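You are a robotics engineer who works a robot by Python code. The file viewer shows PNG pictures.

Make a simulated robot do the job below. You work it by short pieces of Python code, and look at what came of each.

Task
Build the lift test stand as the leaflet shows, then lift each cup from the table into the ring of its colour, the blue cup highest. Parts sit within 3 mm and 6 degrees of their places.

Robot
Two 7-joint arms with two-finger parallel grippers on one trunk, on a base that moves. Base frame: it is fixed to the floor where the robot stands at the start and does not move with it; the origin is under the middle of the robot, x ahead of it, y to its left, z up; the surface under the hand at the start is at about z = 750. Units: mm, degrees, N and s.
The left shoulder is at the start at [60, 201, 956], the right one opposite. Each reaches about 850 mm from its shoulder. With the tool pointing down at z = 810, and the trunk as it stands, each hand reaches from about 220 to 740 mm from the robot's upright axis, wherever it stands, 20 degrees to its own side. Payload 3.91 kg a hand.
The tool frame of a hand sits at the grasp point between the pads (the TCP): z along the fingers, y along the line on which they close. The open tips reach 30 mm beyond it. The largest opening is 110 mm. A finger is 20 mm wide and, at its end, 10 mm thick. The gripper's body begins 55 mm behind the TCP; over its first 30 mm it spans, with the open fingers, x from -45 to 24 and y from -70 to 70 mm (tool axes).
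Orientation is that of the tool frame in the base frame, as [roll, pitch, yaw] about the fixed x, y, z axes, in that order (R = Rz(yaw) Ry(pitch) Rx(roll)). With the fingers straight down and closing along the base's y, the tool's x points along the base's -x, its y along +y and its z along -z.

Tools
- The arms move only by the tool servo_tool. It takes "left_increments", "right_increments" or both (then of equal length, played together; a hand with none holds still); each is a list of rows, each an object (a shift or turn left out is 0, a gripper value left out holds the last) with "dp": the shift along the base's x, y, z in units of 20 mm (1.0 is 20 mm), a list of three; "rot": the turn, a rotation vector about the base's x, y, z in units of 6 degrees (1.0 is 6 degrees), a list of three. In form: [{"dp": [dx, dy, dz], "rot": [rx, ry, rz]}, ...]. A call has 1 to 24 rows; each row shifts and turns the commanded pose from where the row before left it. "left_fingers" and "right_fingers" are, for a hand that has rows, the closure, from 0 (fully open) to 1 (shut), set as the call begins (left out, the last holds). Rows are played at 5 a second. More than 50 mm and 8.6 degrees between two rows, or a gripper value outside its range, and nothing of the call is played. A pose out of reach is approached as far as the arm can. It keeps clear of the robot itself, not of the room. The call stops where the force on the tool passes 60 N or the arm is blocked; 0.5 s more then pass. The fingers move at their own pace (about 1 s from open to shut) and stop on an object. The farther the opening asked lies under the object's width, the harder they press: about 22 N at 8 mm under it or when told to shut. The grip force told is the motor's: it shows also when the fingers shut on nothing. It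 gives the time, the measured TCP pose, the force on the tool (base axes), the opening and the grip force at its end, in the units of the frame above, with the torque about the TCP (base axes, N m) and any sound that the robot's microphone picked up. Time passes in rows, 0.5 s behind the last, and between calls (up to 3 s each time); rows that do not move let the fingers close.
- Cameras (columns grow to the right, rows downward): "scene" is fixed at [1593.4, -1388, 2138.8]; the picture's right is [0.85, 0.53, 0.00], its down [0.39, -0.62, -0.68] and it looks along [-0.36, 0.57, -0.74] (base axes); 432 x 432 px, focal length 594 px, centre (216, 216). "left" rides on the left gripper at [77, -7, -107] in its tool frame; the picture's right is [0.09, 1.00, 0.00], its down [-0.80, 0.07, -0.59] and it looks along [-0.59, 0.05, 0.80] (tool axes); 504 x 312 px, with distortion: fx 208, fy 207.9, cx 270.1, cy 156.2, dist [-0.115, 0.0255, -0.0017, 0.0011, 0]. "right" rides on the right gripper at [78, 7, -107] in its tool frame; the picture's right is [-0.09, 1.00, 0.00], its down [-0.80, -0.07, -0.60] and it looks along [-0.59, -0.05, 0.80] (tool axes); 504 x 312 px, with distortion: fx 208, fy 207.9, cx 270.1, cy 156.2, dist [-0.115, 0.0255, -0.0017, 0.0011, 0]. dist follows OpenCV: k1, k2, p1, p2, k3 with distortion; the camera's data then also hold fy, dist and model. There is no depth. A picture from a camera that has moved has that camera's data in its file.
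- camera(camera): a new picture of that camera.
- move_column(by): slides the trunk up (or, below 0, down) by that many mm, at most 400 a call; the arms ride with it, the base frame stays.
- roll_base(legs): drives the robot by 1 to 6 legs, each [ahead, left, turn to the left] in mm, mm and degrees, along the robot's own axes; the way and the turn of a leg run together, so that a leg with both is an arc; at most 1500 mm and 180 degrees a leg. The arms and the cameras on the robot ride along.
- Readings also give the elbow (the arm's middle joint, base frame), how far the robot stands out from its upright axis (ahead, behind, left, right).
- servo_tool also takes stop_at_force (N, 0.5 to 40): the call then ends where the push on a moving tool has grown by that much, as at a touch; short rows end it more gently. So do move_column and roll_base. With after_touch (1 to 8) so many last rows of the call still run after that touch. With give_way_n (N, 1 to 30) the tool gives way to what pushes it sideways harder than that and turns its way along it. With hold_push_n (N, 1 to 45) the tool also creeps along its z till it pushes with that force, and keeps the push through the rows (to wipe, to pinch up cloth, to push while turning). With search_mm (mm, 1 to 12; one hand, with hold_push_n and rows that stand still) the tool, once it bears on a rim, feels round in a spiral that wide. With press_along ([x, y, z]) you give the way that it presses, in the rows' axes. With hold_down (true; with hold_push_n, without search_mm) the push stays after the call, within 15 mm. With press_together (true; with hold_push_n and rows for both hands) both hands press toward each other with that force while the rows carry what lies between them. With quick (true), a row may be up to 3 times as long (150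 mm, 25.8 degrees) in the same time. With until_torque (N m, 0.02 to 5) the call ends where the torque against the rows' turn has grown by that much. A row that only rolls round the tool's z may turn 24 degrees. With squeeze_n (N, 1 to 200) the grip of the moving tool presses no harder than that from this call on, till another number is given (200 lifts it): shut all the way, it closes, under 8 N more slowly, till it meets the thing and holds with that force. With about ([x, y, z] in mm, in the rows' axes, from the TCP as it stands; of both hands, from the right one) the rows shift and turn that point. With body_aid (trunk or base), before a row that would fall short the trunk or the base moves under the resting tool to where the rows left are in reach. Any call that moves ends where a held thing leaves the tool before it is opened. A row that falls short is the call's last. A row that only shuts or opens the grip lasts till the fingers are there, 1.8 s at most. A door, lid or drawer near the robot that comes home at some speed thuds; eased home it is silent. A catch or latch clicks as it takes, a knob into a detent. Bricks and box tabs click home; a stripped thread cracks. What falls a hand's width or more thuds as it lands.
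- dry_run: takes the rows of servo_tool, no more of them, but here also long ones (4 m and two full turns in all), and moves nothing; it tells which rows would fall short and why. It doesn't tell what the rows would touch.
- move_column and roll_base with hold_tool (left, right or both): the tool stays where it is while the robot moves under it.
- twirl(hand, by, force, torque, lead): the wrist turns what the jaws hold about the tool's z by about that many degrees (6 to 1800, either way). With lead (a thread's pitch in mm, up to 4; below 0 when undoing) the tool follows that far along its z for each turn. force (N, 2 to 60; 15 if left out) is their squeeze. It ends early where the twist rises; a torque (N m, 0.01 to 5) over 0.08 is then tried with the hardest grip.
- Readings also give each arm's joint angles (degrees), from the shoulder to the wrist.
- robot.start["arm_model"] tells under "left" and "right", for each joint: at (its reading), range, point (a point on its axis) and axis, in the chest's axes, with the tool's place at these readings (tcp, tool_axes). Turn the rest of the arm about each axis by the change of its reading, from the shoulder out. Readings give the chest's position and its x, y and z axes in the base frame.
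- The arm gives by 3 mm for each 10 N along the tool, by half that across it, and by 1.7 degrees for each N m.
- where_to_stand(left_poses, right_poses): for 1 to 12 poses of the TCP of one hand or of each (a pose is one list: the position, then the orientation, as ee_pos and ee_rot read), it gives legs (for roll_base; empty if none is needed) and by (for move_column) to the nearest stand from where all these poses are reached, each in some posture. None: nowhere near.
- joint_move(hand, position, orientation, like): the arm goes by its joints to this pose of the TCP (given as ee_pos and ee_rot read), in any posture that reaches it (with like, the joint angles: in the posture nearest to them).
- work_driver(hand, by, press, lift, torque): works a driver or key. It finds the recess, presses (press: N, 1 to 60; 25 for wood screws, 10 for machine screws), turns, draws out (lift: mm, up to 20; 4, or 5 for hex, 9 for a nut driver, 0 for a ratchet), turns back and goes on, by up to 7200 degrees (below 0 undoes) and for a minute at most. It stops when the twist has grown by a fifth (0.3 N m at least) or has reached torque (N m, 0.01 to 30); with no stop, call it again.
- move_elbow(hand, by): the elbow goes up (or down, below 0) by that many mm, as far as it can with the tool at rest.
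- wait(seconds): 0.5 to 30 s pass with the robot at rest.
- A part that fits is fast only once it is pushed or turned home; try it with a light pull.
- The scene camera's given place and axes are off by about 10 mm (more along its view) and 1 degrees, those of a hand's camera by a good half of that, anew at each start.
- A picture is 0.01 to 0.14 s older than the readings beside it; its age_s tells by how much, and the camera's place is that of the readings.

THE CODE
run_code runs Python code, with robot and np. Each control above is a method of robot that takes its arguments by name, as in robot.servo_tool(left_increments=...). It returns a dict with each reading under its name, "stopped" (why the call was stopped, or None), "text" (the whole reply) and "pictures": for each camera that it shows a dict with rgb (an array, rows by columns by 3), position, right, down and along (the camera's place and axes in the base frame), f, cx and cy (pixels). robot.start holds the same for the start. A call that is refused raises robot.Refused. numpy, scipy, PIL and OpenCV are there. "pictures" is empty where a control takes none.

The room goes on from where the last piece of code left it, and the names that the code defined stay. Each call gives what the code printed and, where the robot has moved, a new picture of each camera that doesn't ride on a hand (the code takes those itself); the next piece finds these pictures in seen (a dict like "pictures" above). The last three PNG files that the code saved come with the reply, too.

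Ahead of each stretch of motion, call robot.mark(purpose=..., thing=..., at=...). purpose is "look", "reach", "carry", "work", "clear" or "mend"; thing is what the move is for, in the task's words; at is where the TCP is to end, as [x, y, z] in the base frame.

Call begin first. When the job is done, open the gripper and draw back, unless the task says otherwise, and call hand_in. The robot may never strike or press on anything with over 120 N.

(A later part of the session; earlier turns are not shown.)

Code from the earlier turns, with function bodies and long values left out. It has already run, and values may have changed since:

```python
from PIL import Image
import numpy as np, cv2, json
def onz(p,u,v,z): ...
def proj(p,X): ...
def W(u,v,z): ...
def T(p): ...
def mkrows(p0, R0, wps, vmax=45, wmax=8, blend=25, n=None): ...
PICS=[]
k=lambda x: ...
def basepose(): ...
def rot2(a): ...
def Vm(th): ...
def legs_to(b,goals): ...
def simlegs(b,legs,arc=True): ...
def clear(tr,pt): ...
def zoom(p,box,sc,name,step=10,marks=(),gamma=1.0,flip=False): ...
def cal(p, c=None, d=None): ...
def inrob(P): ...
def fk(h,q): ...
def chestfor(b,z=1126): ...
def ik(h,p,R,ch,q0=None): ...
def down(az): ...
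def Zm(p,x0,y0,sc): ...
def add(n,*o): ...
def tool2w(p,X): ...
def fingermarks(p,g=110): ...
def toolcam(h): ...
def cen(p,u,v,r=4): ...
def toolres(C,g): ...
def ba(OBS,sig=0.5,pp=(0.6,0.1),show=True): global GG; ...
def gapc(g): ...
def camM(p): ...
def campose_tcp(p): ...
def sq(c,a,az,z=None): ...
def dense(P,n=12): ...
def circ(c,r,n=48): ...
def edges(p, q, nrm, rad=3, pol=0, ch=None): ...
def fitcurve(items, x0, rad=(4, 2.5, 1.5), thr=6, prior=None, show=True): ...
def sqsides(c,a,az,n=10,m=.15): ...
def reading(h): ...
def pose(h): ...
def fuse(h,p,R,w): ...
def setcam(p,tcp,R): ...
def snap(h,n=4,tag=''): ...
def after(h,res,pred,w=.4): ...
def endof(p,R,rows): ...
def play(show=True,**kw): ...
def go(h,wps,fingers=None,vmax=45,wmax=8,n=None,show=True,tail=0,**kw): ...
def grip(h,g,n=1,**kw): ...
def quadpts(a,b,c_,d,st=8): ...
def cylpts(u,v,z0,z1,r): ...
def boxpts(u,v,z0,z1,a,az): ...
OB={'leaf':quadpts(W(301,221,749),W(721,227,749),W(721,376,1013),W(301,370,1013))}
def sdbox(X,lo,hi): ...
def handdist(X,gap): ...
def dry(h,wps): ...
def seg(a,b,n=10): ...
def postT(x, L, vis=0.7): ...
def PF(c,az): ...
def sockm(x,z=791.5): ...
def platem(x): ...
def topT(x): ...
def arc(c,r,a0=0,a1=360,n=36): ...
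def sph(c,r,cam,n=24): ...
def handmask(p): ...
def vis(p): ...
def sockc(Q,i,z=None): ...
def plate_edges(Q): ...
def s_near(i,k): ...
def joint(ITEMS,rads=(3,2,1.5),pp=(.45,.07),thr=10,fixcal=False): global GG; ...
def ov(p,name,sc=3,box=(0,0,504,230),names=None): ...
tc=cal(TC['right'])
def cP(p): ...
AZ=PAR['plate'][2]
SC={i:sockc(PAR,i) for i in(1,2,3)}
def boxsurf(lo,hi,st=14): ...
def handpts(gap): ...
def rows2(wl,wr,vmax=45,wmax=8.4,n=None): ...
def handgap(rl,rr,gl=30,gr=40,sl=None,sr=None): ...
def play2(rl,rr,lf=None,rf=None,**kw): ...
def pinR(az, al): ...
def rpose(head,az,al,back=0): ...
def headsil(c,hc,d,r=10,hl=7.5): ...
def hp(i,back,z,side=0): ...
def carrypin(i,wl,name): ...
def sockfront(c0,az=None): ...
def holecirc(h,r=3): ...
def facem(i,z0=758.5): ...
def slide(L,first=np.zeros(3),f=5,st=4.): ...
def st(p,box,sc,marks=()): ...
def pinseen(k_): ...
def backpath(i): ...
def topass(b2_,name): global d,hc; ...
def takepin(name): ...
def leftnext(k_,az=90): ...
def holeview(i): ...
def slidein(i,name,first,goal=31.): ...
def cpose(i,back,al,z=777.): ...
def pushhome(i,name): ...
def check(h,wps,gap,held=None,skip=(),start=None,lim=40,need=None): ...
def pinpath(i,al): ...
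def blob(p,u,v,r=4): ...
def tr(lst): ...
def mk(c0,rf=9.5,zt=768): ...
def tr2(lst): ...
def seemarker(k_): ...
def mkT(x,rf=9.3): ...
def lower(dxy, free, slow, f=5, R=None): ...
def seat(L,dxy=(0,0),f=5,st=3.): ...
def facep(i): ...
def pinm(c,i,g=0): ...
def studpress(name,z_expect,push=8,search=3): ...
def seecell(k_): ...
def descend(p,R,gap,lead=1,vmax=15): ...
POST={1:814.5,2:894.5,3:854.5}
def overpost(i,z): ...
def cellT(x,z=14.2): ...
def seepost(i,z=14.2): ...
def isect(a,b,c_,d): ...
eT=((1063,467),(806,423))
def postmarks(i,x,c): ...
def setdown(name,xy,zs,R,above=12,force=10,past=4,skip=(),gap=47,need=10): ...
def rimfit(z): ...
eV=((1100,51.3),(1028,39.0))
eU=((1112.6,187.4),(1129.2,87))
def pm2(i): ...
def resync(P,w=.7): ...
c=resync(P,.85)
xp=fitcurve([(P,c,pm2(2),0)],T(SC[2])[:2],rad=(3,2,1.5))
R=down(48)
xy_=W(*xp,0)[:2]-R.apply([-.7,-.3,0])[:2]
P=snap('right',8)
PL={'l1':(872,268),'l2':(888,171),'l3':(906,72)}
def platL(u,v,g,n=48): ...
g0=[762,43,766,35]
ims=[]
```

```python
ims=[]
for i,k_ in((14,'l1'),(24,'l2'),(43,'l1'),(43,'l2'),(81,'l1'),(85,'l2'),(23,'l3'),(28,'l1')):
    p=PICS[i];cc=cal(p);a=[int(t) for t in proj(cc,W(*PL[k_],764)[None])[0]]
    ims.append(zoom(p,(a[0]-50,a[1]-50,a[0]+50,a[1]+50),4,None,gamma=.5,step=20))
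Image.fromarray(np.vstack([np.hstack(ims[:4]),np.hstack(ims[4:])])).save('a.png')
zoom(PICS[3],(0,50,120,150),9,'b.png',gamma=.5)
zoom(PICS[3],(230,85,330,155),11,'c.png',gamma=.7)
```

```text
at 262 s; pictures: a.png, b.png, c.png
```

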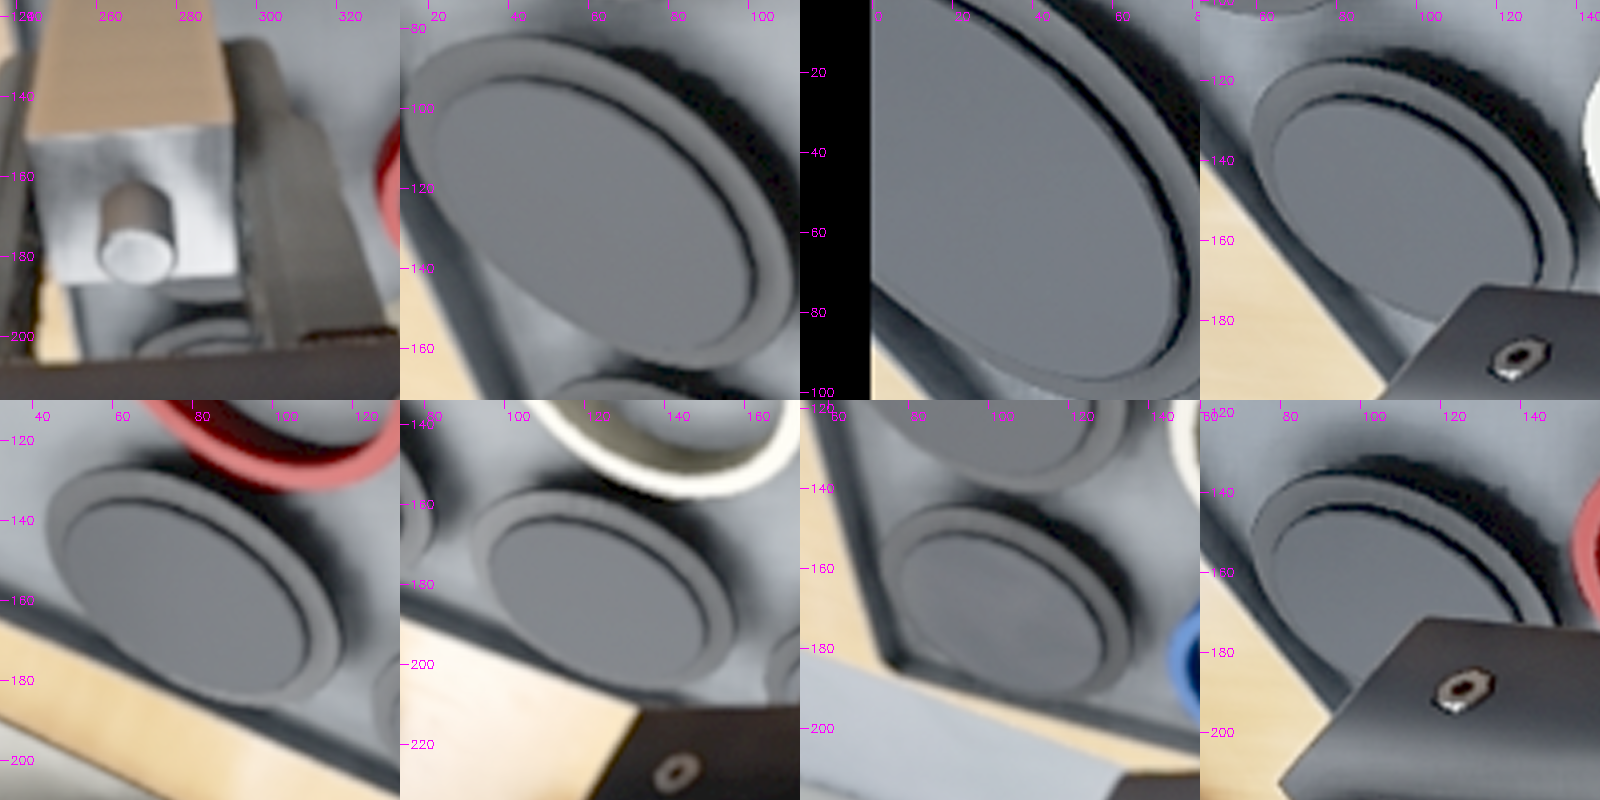

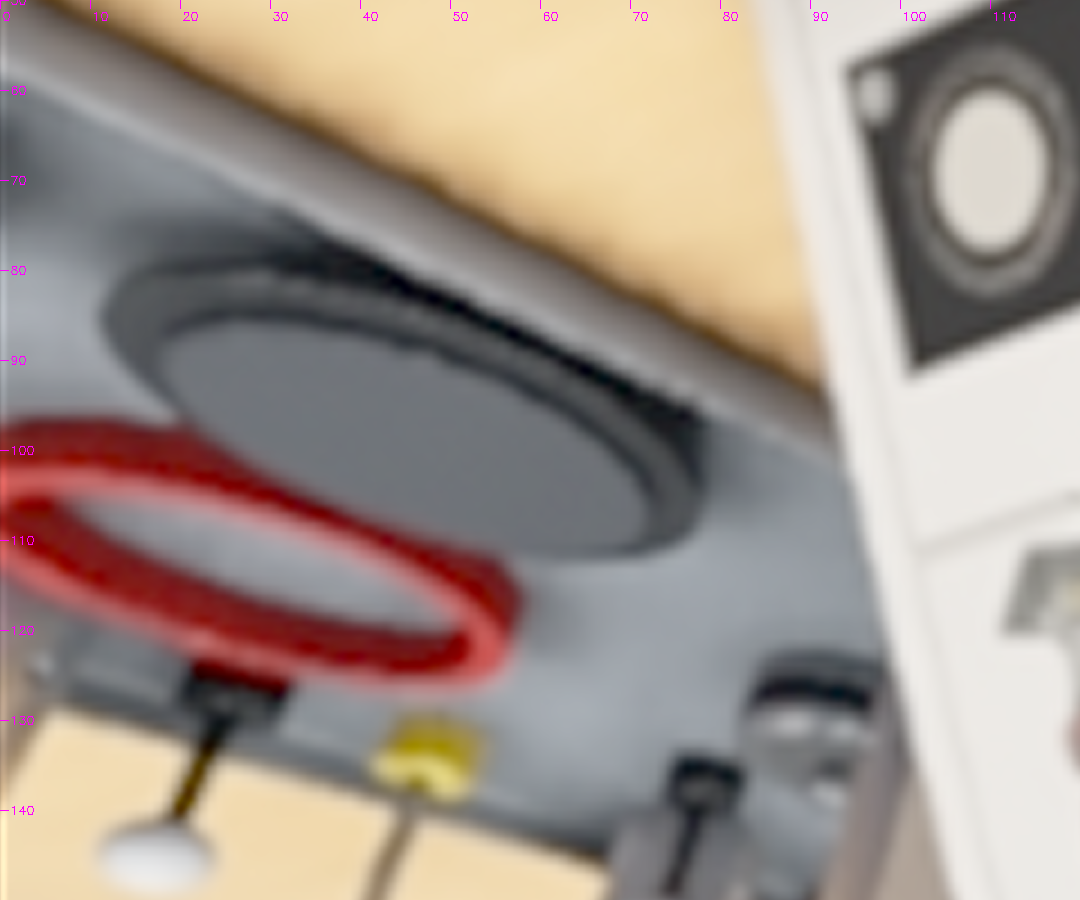

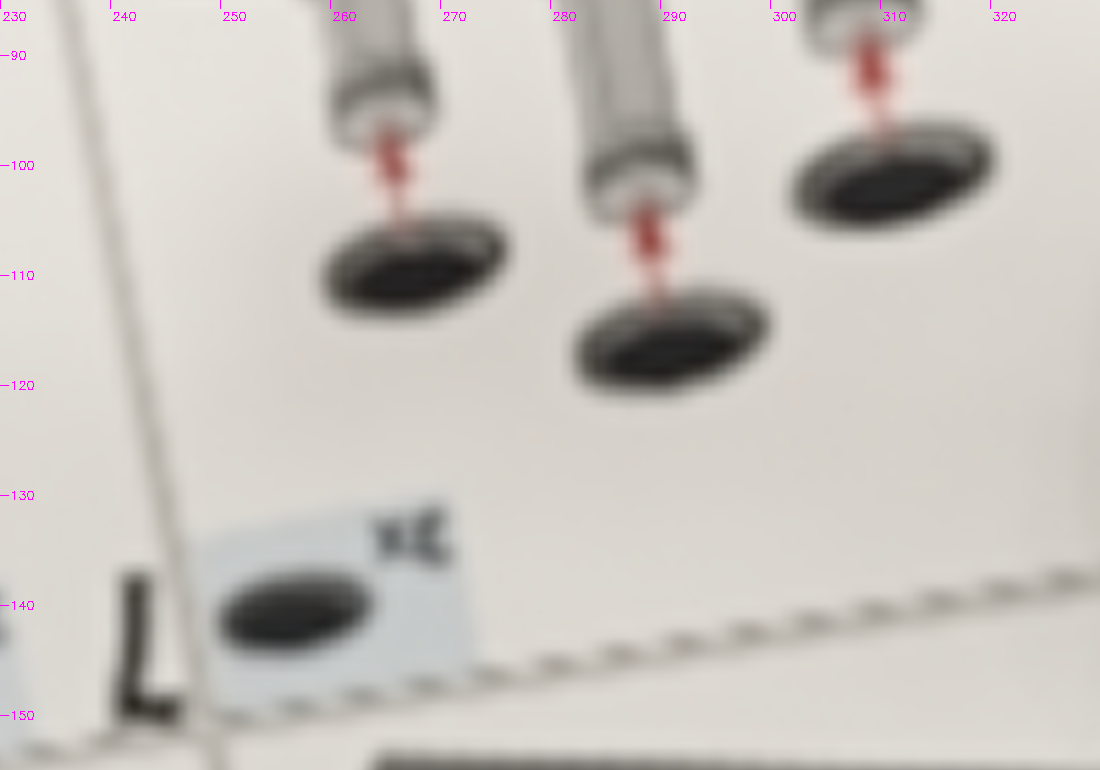

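```python
def arcto(u,v,z,r,cam,a0,a1,n=24):
    d=T(np.array(cam['position']))[:2]-[u,v];az=np.degrees(np.arctan2(d[1],d[0]))
    return np.array([W(u+r*np.cos(t),v+r*np.sin(t),z) for t in np.radians(az+np.linspace(a0,a1,n))])
# x: u1,v1,u2,v2,u3,v3, z1,r1,z2,r2
views=[(24,1),(23,1),(23,2),(24,2),(81,0),(85,1),(85,0),(73,0),(73,1),(73,2),(43,1),(28,0),(27,0),(42,0),(42,1),(13,0),(31,0),(31,1),(31,2),(3,0)]
def items(views,wide=115):
    it=[]
    for i,j in views:
        p=PICS[i];cc=cal(p);m=vis(p)
        it.append((p,cc,(lambda x,j=j,cc=cc:[arcto(x[2*j],x[2*j+1],x[6],x[7],cc,-60,60)]),1,(.33,.33,.33),m))
        it.append((p,cc,(lambda x,j=j,cc=cc:[arcto(x[2*j],x[2*j+1],x[8],x[9],cc,-70,70)]),0,(.33,.33,.33),m))
    return it
x0=[872,268,888,171,906,72,762,44,766,36]
def showpl(x,views,name='a.png'):
    ims=[]
    for i,j in views:
        p=PICS[i];cc=cal(p);a=[int(t) for t in proj(cc,W(x[2*j],x[2*j+1],764)[None])[0]]
        ims.append(zoom(p,(a[0]-50,a[1]-50,a[0]+50,a[1]+50),4,None,gamma=.5,step=20,marks=[proj(cc,L) for L in platL(x[2*j],x[2*j+1],x[6:10])]))
    Image.fromarray(np.vstack([np.hstack(ims[:4]),np.hstack(ims[4:])])).save(name)
V8=[(24,1),(23,2),(81,0),(85,1),(3,0),(31,0),(43,1),(73,0)]
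showpl(x0,V8)
```

```text
at 262 s; pictures: a.png
```

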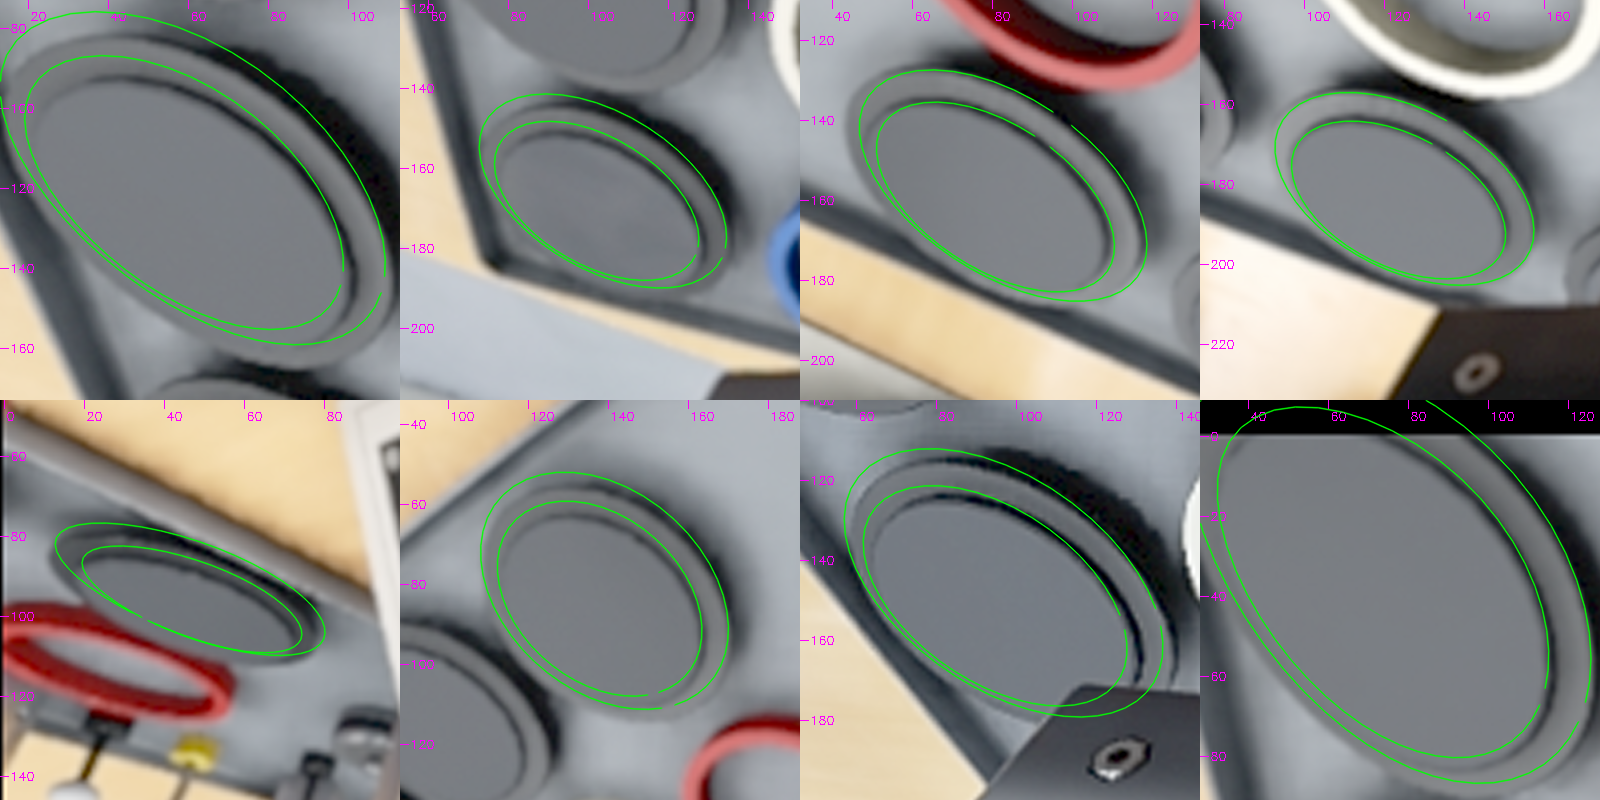

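```python
def items(views):
    it=[]
    for i,j in views:
        p=PICS[i];cc=cal(p);m=vis(p)
        it.append((p,cc,(lambda x,j=j,cc=cc:[arcto(x[2*j],x[2*j+1],x[6],x[7],cc,-60,60)]),1,(.33,.33,.33),m))
        it.append((p,cc,(lambda x,j=j,cc=cc:[arcto(x[2*j],x[2*j+1],x[8],x[9],cc,-75,75)]),1,(.33,.33,.33),m))
    return it
x0=[875,269,892,170,909,71,766,44,769.5,36]
xl=fitcurve(items([v for v in views if v[0]!=3 and v[0]!=13]),x0,rad=(2.5,2,1.5,1.2),thr=4)
showpl(xl,V8)
```

```text
fit [875.88 268.45 893.29 170.22 910.22  71.89 766.45  43.15 770.46  34.71] n [24, 24, 24, 24, 24, 24, 21, 19, 24, 24, 24, 24, 24, 22, 19, 21, 23, 24, 23, 22, 22, 19, 17, 14, 24, 24, 18, 20, 24, 24, 24, 24, 24, 24, 24, 24] med 0.22
at 262 s; pictures: a.png
```

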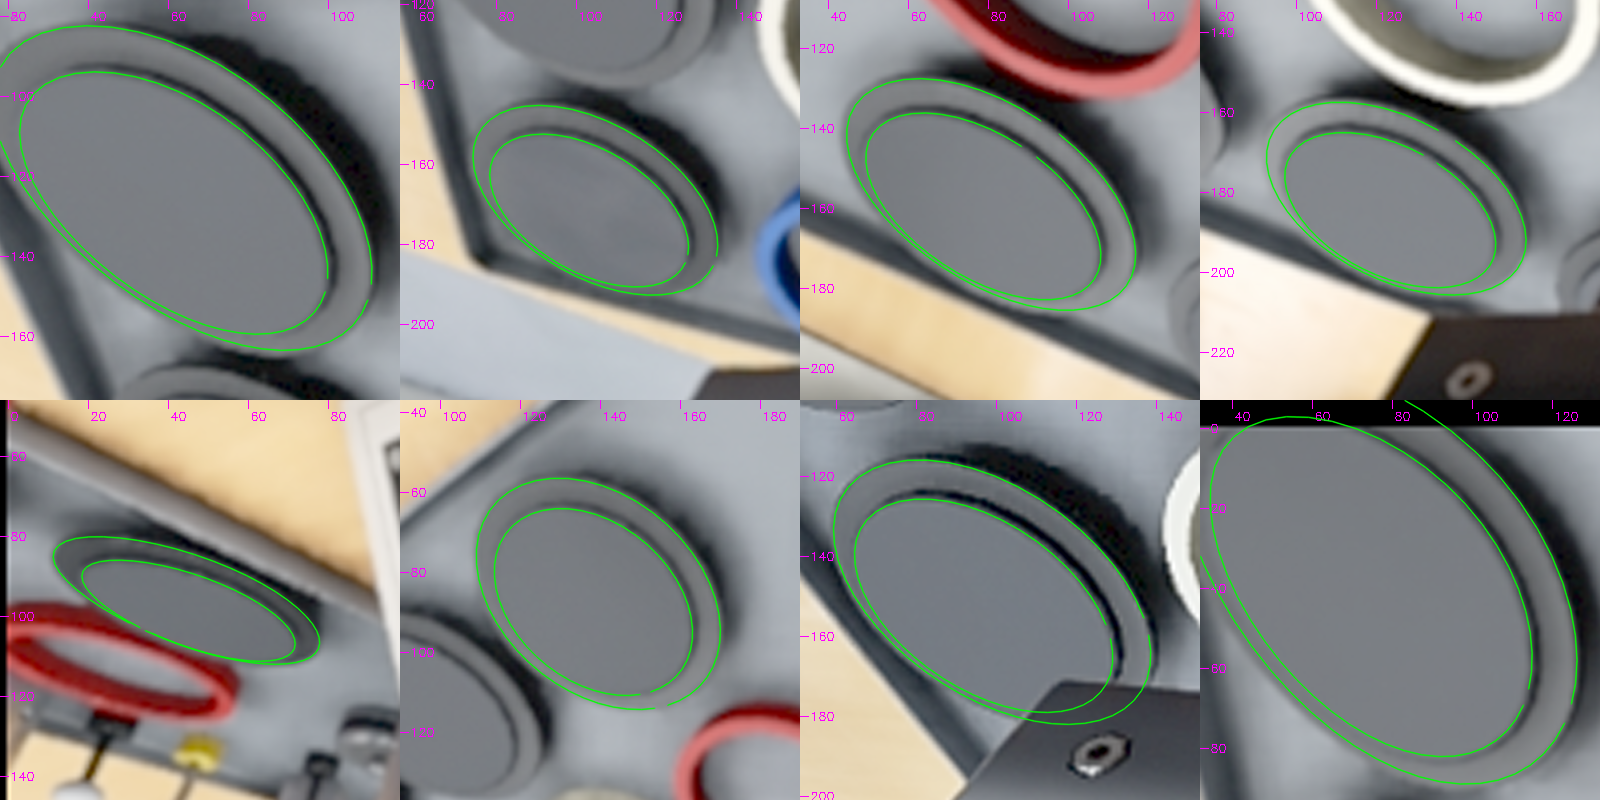

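```python
PL={'l1':xl[0:2].copy(),'l2':xl[2:4].copy(),'l3':xl[4:6].copy()};PG=xl[6:10].copy()
def platpts(u,v,zb): return np.concatenate([circ(W(u,v,zb+dz),r_,60) for dz,r_ in((10,43.5),(14.5,43.5),(18.5,35),(18.5,18))])
for k_,q in PL.items(): OB[k_]=platpts(*q,752)
eL=((814.5,283),(834.5,180.5));TR=[isect(*eL,*eV),isect(*eV,*eU),isect(*eU,*eT),isect(*eT,*eL)]
OB['tray']=np.concatenate([seg(W(*TR[i],z),W(*TR[(i+1)%4],z),200) for i in range(4) for z in(756,764)])
p0,R0=pose('right');R=down(52)
hov=W(*PL['l1'],848)
wps=[(p0+[0,0,50],R0),(W(720,560,980),R),(W(850,430,935),R),(hov,R)]
check('right',wps,97,skip=('cell2','post2'),need=25);assert dry('right',wps)
robot.mark(purpose='clear',thing='third load cell',at=(p0+[0,0,50]).tolist())
grip('right',97,show=False)
robot.mark(purpose='reach',thing='first platform',at=W(*PL['l1'],788).tolist())
r=go('right',wps)
def seeplat(k_):
    P=snap('right',10);c=resync(P,.4);m=vis(P);q=PL[k_]
    it=[(P,c,(lambda x:[arcto(x[0],x[1],PG[0],PG[1],c,-70,70)]),0,(.33,.33,.33),m),(P,c,(lambda x:[arcto(x[0],x[1],PG[2],PG[3],c,-75,75)]),1,(.33,.33,.33),m)]
    x=fitcurve(it,q,rad=(2.5,1.5,1.2),thr=3)
    zoom(P,(195,45,345,185),7,'a.png',gamma=.5,marks=[proj(c,L) for L in platL(*x,PG)])
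    zoom(P,(60,0,480,240),3,'b.png',gamma=.7,step=20,marks=[proj(c,seg(W(*TR[i],764),W(*TR[(i+1)%4],764),40)) for i in(0,3)])
    print('model',q.round(1),'tcp',T(pose('right')[0]).round(1));return P,x
P,x=seeplat('l1')
```

```text
clearance {}
dry: every row is in reach
  off [-0.5 -0.  -2.7]t 268.3 stopped: None
  right [1134.8, -398.0, 845.3] [179.5, -0.4, 32.9] uvz [875.4 268.2 845.3] F [-0.2, -0.4, 0.3] M [0.01, -0.01, 0.01] gap 97.1 g 0.0 
    q [-13.0, 54.1, -22.4, 102.7, -3.6, 25.1, 40.2] elb [ 864.  403. 1335.]
  | right joints allow a turn about the tool's z of: [180.0, -260.0]
  | stops so far: 1
fit [875.75 269.47] n [11, 24] med 0.11
model [875.9 268.4] tcp [876.3 268.9 846.2]
at 268 s; pictures: scene, a.png, b.png
```

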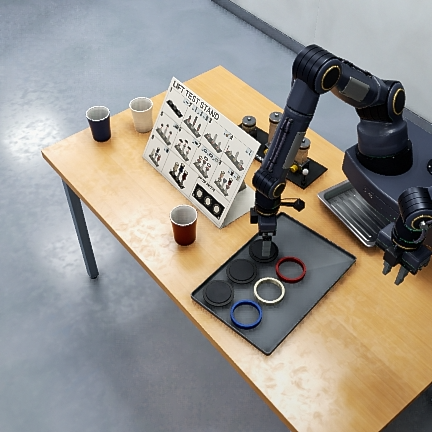

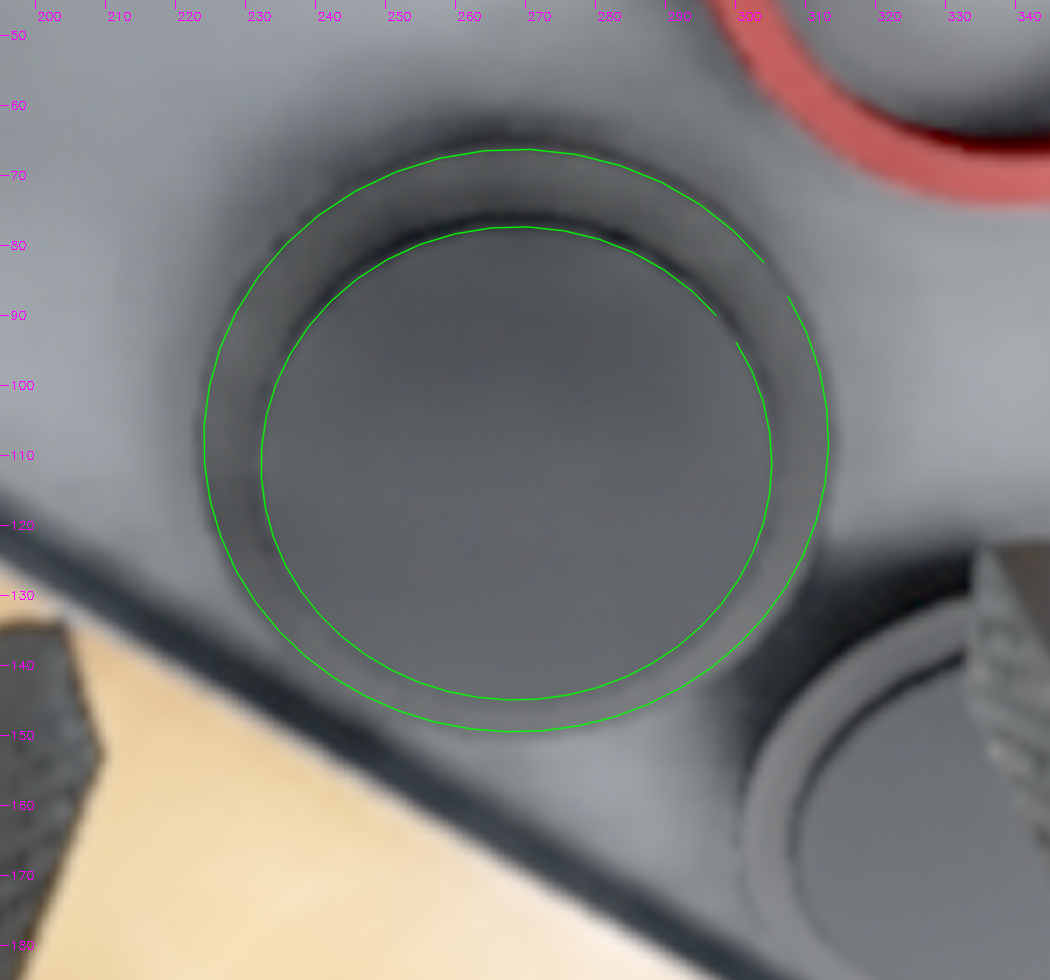

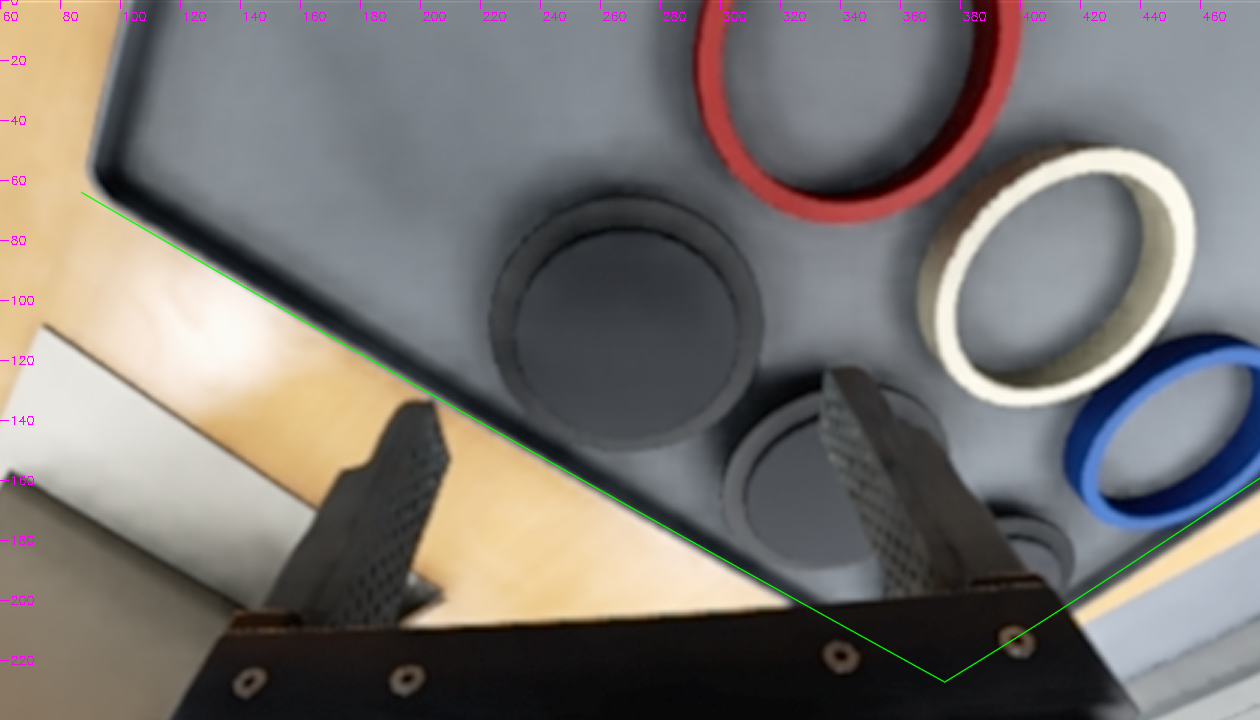

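```python
c=cal(P);P50=P
print('floor',[T(onz(c,*q,752)).round(1)[:2] for q in((195,115.5),(250,149),(307,185))],'outer',[T(onz(c,*q,764)).round(1)[:2] for q in((195,125),(250,159),(294,185))])
a,b=[T(onz(c,*q,764))[:2]+[4.5,.8] for q in((195,125),(294,185))];eL=(a,b)
TR=[isect(*eL,*eV),isect(*eV,*eU),isect(*eU,*eT),isect(*eT,*eL)];print(np.round(TR))
OB['tray']=np.concatenate([seg(W(*TR[i],z),W(*TR[(i+1)%4],z),200) for i in range(4) for z in(756,764)])
def room(q,z,gap,skip,azs):
    for az in azs:
        p=W(q[0],q[1],z);R=down(az);d={}
        for k_,X in OB.items():
            if k_ in skip: continue
            m=min(v.min() for v in handdist(R.inv().apply(X-p),gap).values())
            if m<20: d[k_]=round(float(m),1)
        print(az,d)
room(x,788,97,('l1',),range(40,60,3))
print();room(PL['l2'],788,97,('l1','l2'),range(37,60,4));print();room(PL['l3'],788,97,('l1','l2','l3'),list(range(43,64,4))+list(range(135,156,4)))
```

```text
floor [array([812.3, 316.1]), array([824.4, 246. ]), array([838.4, 153.5])] outer [array([810.6, 310.6]), array([820.9, 241.6]), array([832. , 175.5])]
[[ 863.   11.]
 [1134.   57.]
 [1066.  468.]
 [ 798.  422.]]
40 {'tray': 14.6, 'l2': 6.4}
43 {'tray': 12.3, 'l2': 8.4}
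46 {'tray': 10.2, 'l2': 10.9}
49 {'tray': 8.1, 'l2': 13.7}
52 {'tray': 6.2, 'l2': 16.3}
55 {'rr': 19.2, 'tray': 4.3, 'l2': 19.1}
58 {'rr': 16.3, 'tray': 2.6}

37 {'tray': 18.9, 'l3': 3.3}
41 {'tray': 15.7, 'l3': 6.3}
45 {'tray': 12.7, 'l3': 9.4}
49 {'tray': 9.9, 'l3': 13.0}
53 {'tray': 7.3, 'l3': 16.6}
57 {'rw': 17.9, 'tray': 5.0}

43 {'tray': -1.4}
47 {'tray': -0.0}
51 {'tray': 1.7}
55 {'rb': 20.0, 'tray': 4.0}
59 {'rb': 16.2, 'tray': 5.3}
63 {'rb': 12.7, 'tray': 3.3}
135 {'rb': 10.8, 'tray': 3.4}
139 {'rb': 14.4, 'tray': 5.3}
143 {'rb': 18.0, 'tray': 4.9}
147 {'tray': 2.5}
151 {'tray': 0.7}
155 {'tray': -1.1}
at 268 s; pictures: none, as the robot has not moved
```

```python
def platT(x,dz): return [circ([x[0],x[1],dz-PG[0]],PG[1]+.4,48)[:-1],circ([x[0],x[1],dz-PG[2]],PG[3],48)[:-1]]
def arcT(x,z,r,a0,a1,n=24): 
    t=np.radians(np.linspace(a0,a1,n));return np.c_[x[0]+r*np.cos(t),x[1]+r*np.sin(t),np.full(n,z)]
def heldplat(P,zp,name='a.png'):
    it=[(P,tc,(lambda x:[arcT(x,zp-PG[2],x[2],-75,75)]),1,(.33,.33,.33),None)]
    xh=fitcurve(it,[0,0,PG[3]],rad=(2.5,1.5,1.2),thr=3,prior=[5,5,.3])
    zoom(P,(180,70,360,215),6,name,gamma=.5,marks=[proj(tc,L) for L in platT(xh,zp)]);return xh
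def takeplat(k_,x,az,name,need=4):
    R=down(az);tgt=W(x[0],x[1],788.5)
    check('right',[(tgt,R)],97,skip=(k_,),need=need);assert dry('right',[(tgt,R)])
    robot.mark(purpose='reach',thing=name,at=tgt.tolist())
    r=go('right',[(tgt,R)],vmax=16)
    assert not r['stopped'] and np.linalg.norm(reading('right')[0]-tgt)<3
    r=grip('right',0)
    P=snap('right',10);resync(P,.4);zp=pose('right')[0][2];print(T(pose('right')[0]))
    OB.pop(k_,None)
    return P,zp,heldplat(P,zp)
P,zp,xh=takeplat('l1',x,47,'first platform')
```

```text
clearance {('tray', 'fing'): (9, [876.0, 269.0, 793.0]), ('l2', 'fing'): (12, [876.0, 269.0, 788.0]), ('rr', 'fing'): (26, [876.0, 269.0, 802.0]), ('rw', 'fing'): (35, [876.0, 269.0, 788.0])}
dry: every row is in reach
  off [ 2.1  0.6 -1.9]t 269.9 stopped: None
  right [1137.7, -396.4, 786.6] [180.0, 0.2, 27.7] uvz [877.6 270.7 786.6] F [-0.5, -0.2, 0.3] M [0.01, -0.04, 0.01] gap 97.1 g 0.1 
    q [-10.7, 63.2, -22.5, 100.0, -0.7, 18.4, 43.6] elb [ 876.  373. 1288.]
  | right joints allow a turn about the tool's z of: [180.0, -270.0]
  | stops so far: 1
  off [ 0.  -1.1 -0.2]t 271.0 stopped: None
  right [1136.1, -397.9, 787.8] [-179.9, 0.2, 27.6] uvz [876.6 268.8 787.8] F [-1.5, 0.5, 1.7] M [0.02, 0.01, 0.01] gap 86.9 g 21.6 
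    q [-10.8, 63.2, -22.5, 99.7, -0.7, 18.8, 43.6] elb [ 876.  373. 1288.]
  | right joints allow a turn about the tool's z of: [180.0, -270.0]
  | stops so far: 1
[876.00247433 269.24398953 787.69726176]
fit [-0.24 -0.4  34.71] n [24] med 0.18
at 271 s; pictures: scene, a.png
```

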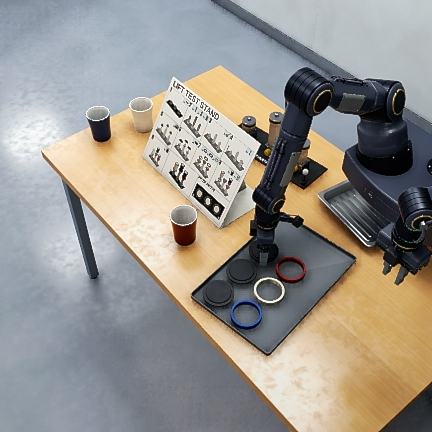

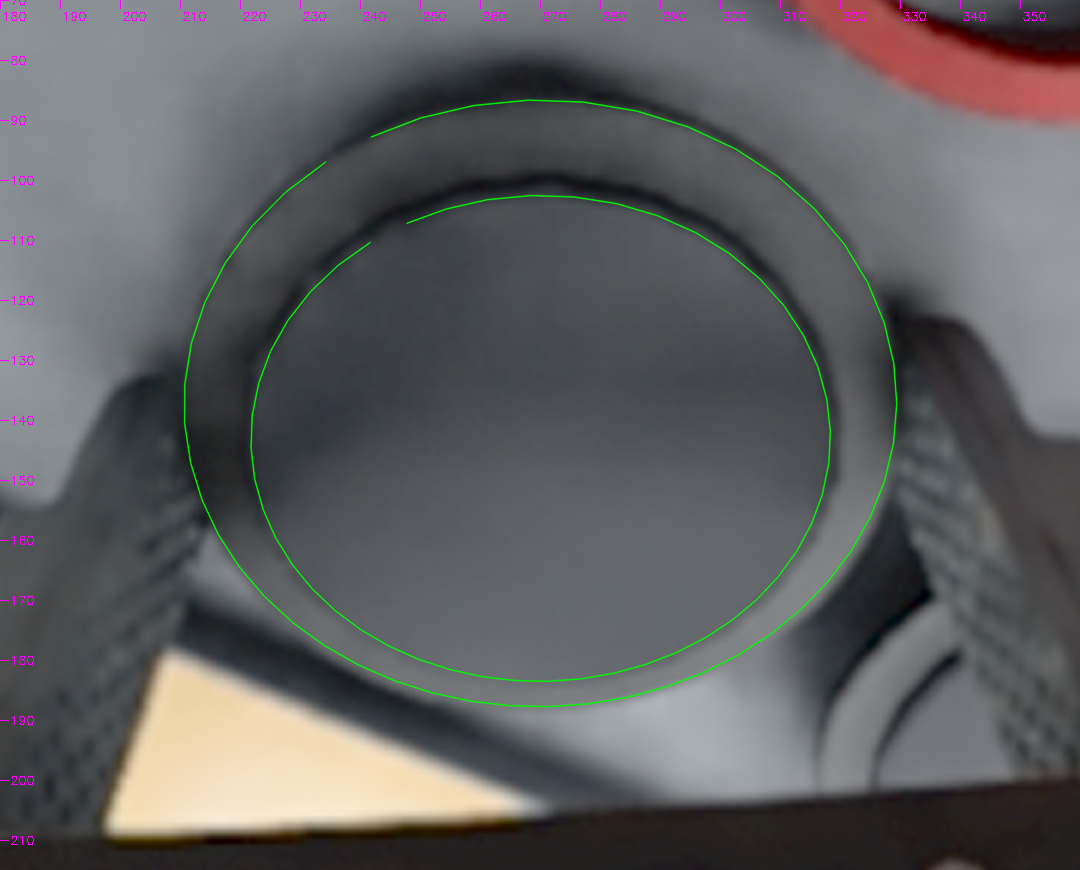

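```python
CELL={1:np.array([455.0,566.5]),2:np.array([569.2,583.0]),3:np.array([683.0,598.6])}
def check2(wps,gap,rad,z0,z1,skip=(),need=None,lim=40):
    check('right',wps,gap,skip=skip,need=need,lim=lim)
    p,R=pose('right');best={}
    for r_ in [{}]+mkrows(p,R,wps,10,4):
        p,R=endof(p,R,[r_])
        for k_,X in OB.items():
            if k_ in skip: continue
            Xt=R.inv().apply(X-p);d=np.hypot(np.maximum(np.hypot(Xt[:,0],Xt[:,1])-rad,0),np.maximum(np.maximum(z0-Xt[:,2],Xt[:,2]-z1),0)).min()
            if d<best.get(k_,(1e9,))[0]: best[k_]=(round(float(d)),T(p).round().tolist())
    print('held',{k_:v for k_,v in best.items() if v[0]<lim})
    if need is not None: assert min(v[0] for v in best.values())>=need,'held too close'
p0,R0=pose('right');R=down(47)
hov=W(*CELL[1],902)
wps=[(p0+[0,0,50],R0),(W(850,450,955),R),(W(700,555,990),R),(W(480,568,990),R),(hov,R)]
check2(wps,87,44,17,36,skip=('tray','l2','rr','rw','cell1'),need=22);assert dry('right',wps)
robot.mark(purpose='carry',thing='first platform',at=W(*CELL[1],872).tolist())
r=go('right',wps,vmax=40)
P=snap('right',10);c=resync(P,.5);print(T(pose('right')[0]),T(P['raw'][0]))
xh2=heldplat(P,zp)
def standmarks(c):
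    m=[]
    for i in(1,2,3):
        F=PF(SC[i],AZ);m.append(proj(c,np.array([F(21.9,21.9),F(21.9,-21.9),F(-21.9,-21.9),F(-21.9,21.9),F(21.9,21.9)])))
        m.append(proj(c,circ(W(*CELL[i],POST[i]+21.8),24)))
    return m
zoom(P,(140,0,440,200),4,'b.png',gamma=.6,step=20,marks=standmarks(c)[:4])
```

```text
clearance {('cell2', 'fing'): (35, [612.0, 560.0, 990.0])}
held {'cell2': (29, [616.0, 560.0, 990.0])}
dry: every row is in reach
  off [-1.5  1.  -1. ]t 275.7 stopped: None
  right [835.5, 23.7, 901.0] [-180.0, -0.2, 27.7] uvz [453.2 566.9 901. ] F [0.6, 0.4, -1.0] M [0.01, 0.02, -0.02] gap 86.9 g 21.7 
    q [-60.8, -46.3, -112.1, 95.9, -63.4, 58.0, 10.2] elb [ 598.  790. 1272.]
  | right joints allow a turn about the tool's z of: [180.0, -180.0]
  | stops so far: 1
[453.31626742 566.69686363 900.33474213] [452.83523395 566.6997511  899.68037251]
fit [1.900e-01 1.000e-02 3.462e+01] n [20] med 0.19
at 276 s; pictures: scene, a.png, b.png
```

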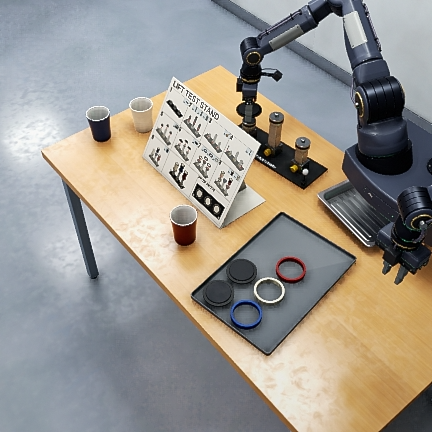

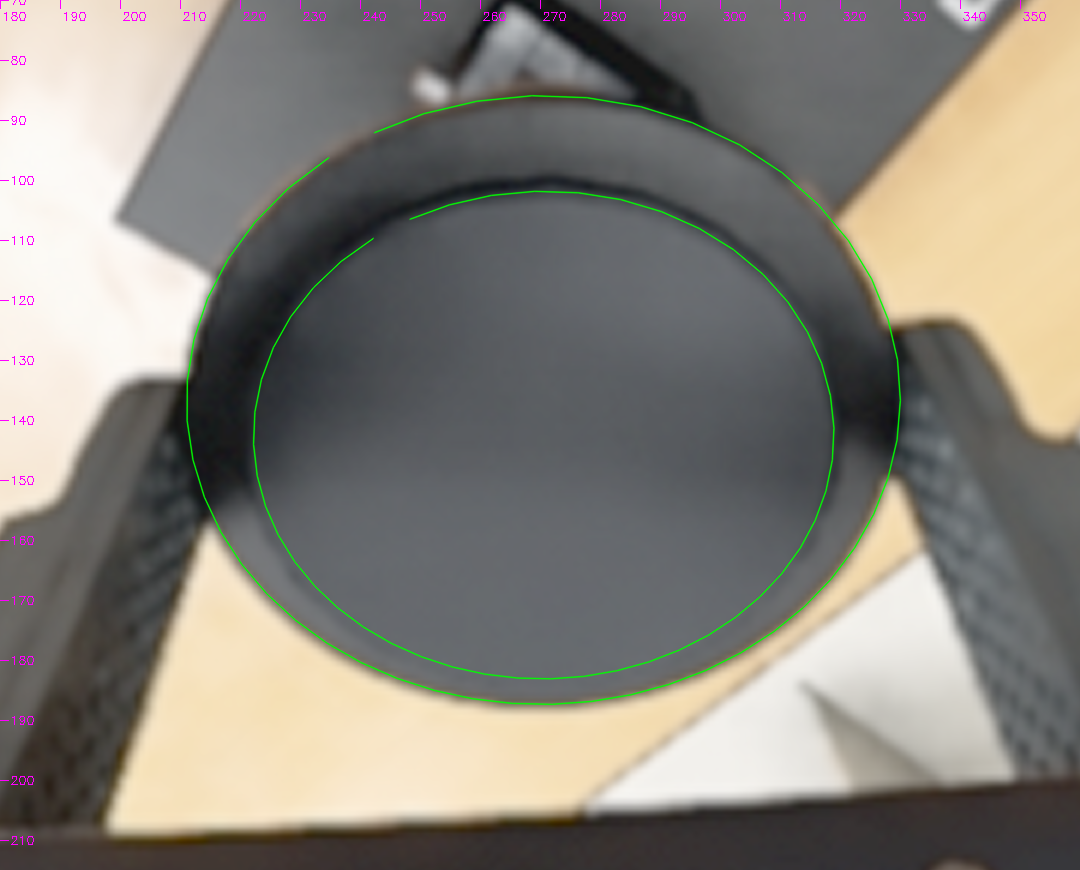

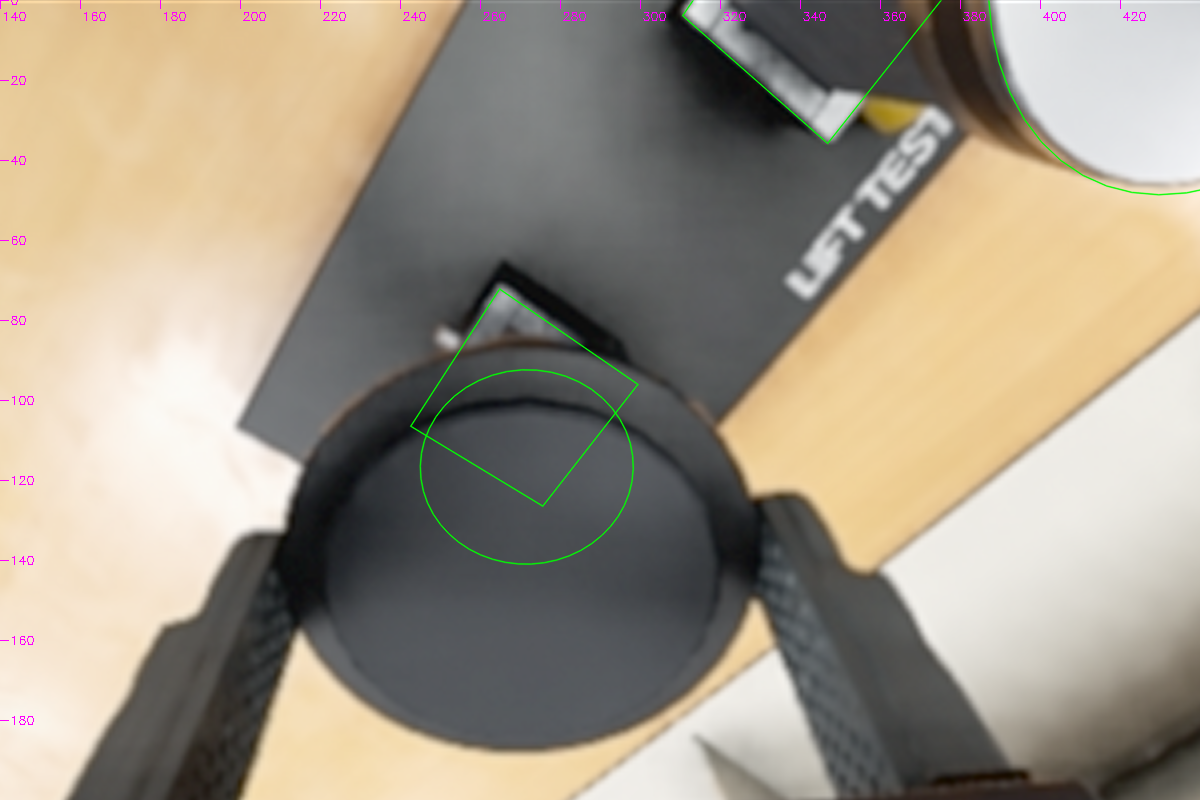

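```python
R=down(47)
xy_=W(*CELL[1],0)[:2]-R.apply([-.2,-.1,0])[:2]
r=setdown('first platform',xy_,872,R,above=13,force=8,skip=('post1','cell1'),gap=87)
P=snap('right',10);c=resync(P,.4);print(T(pose('right')[0]));xh3=heldplat(P,zp)
print([l for l in r['text'].split('\n') if 'sound' in l.lower() or 'heard' in l.lower()])
```

```text
clearance {}
  off [-0.1  0.3  1. ]t 276.5 stopped: None
  right [837.1, 23.0, 886.0] [179.9, -0.1, 27.7] uvz [455.  566.8 886. ] F [0.3, -0.2, -0.9] M [0.01, 0.0, 0.0] gap 86.9 g 21.8 
    q [-61.9, -47.8, -113.8, 96.2, -65.2, 56.6, 11.4] elb [ 589.  787. 1265.]
  | right joints allow a turn about the tool's z of: [170.0, -190.0]
  | stops so far: 1
  off [-1.3 -0.4  4. ]t 278.3 stopped: stopped in row 5 (right hand): the force on the tool changed by as much as was asked; the commanded pose now lies on the row's line, as far along as the tool got
  right [835.9, 22.3, 872.0] [-180.0, -0.1, 27.7] uvz [454.1 565.7 872. ] F [0.5, 0.6, 0.3] M [0.01, 0.0, -0.01] gap 86.9 g 21.8 
    q [-62.9, -49.5, -115.4, 95.8, -66.9, 55.5, 12.1] elb [ 588.  789. 1255.]
  | right joints allow a turn about the tool's z of: [170.0, -190.0]
  | stops so far: 1
  | stopped in row 5 (right hand): the force on the tool changed by as much as was asked; the commanded pose now lies on the row's line, as far along as the tool got
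z 872.0 expected 872
[454.3196039  565.10642102 871.48411451]
fit [-0.05 -0.05 34.72] n [22] med 0.21
[]
at 278 s; pictures: scene, a.png
```

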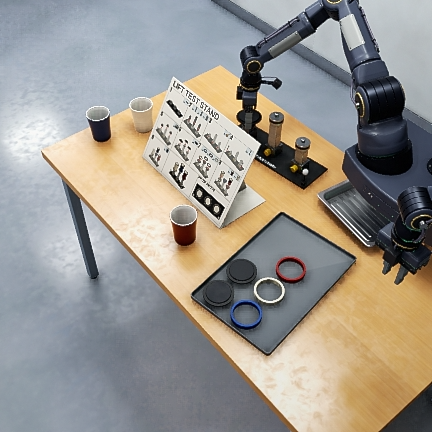

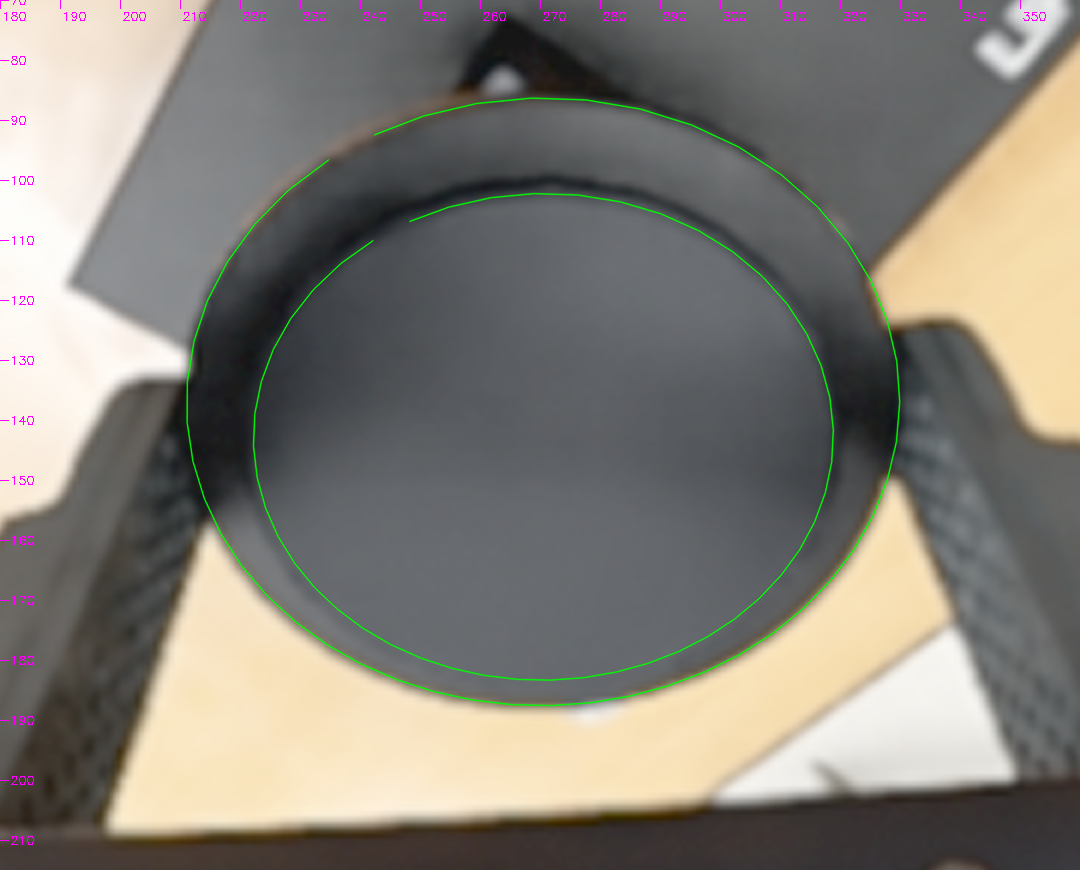

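```python
OB['plat1']=platpts(*CELL[1],836.3)
p0,R0=pose('right');R=down(47)
hov=W(*PL['l2'],848)
wps=[(p0+[0,0,45],R0),(W(480,568,985),R),(W(700,555,985),R),(W(850,430,940),R),(hov,R)]
check('right',wps,97,skip=('cell1','post1','plat1'),need=22);assert dry('right',wps)
robot.mark(purpose='clear',thing='first platform',at=(p0+[0,0,45]).tolist())
grip('right',97,show=False)
robot.mark(purpose='reach',thing='second platform',at=W(*PL['l2'],788).tolist())
r=go('right',wps)
P,x=seeplat('l2')
```

```text
clearance {('cell2', 'fing'): (30, [604.0, 561.0, 985.0])}
dry: every row is in reach
  off [1.4 0.3 1.1]t 284.0 stopped: None
  right [1120.6, -496.1, 849.1] [180.0, 0.2, 27.7] uvz [894.5 171.  849.1] F [-0.4, 0.3, -0.7] M [0.05, -0.04, 0.01] gap 97.2 g 0.1 
    q [-15.4, 64.2, -26.7, 79.4, 5.7, 39.9, 41.2] elb [ 900.  377. 1292.]
  | right joints allow a turn about the tool's z of: [160.0, -250.0]
  | stops so far: 1
fit [893.12 169.55] n [15, 24] med 0.09
model [893.3 170.2] tcp [893.9 170.4 848.1]
at 284 s; pictures: scene, a.png, b.png
```

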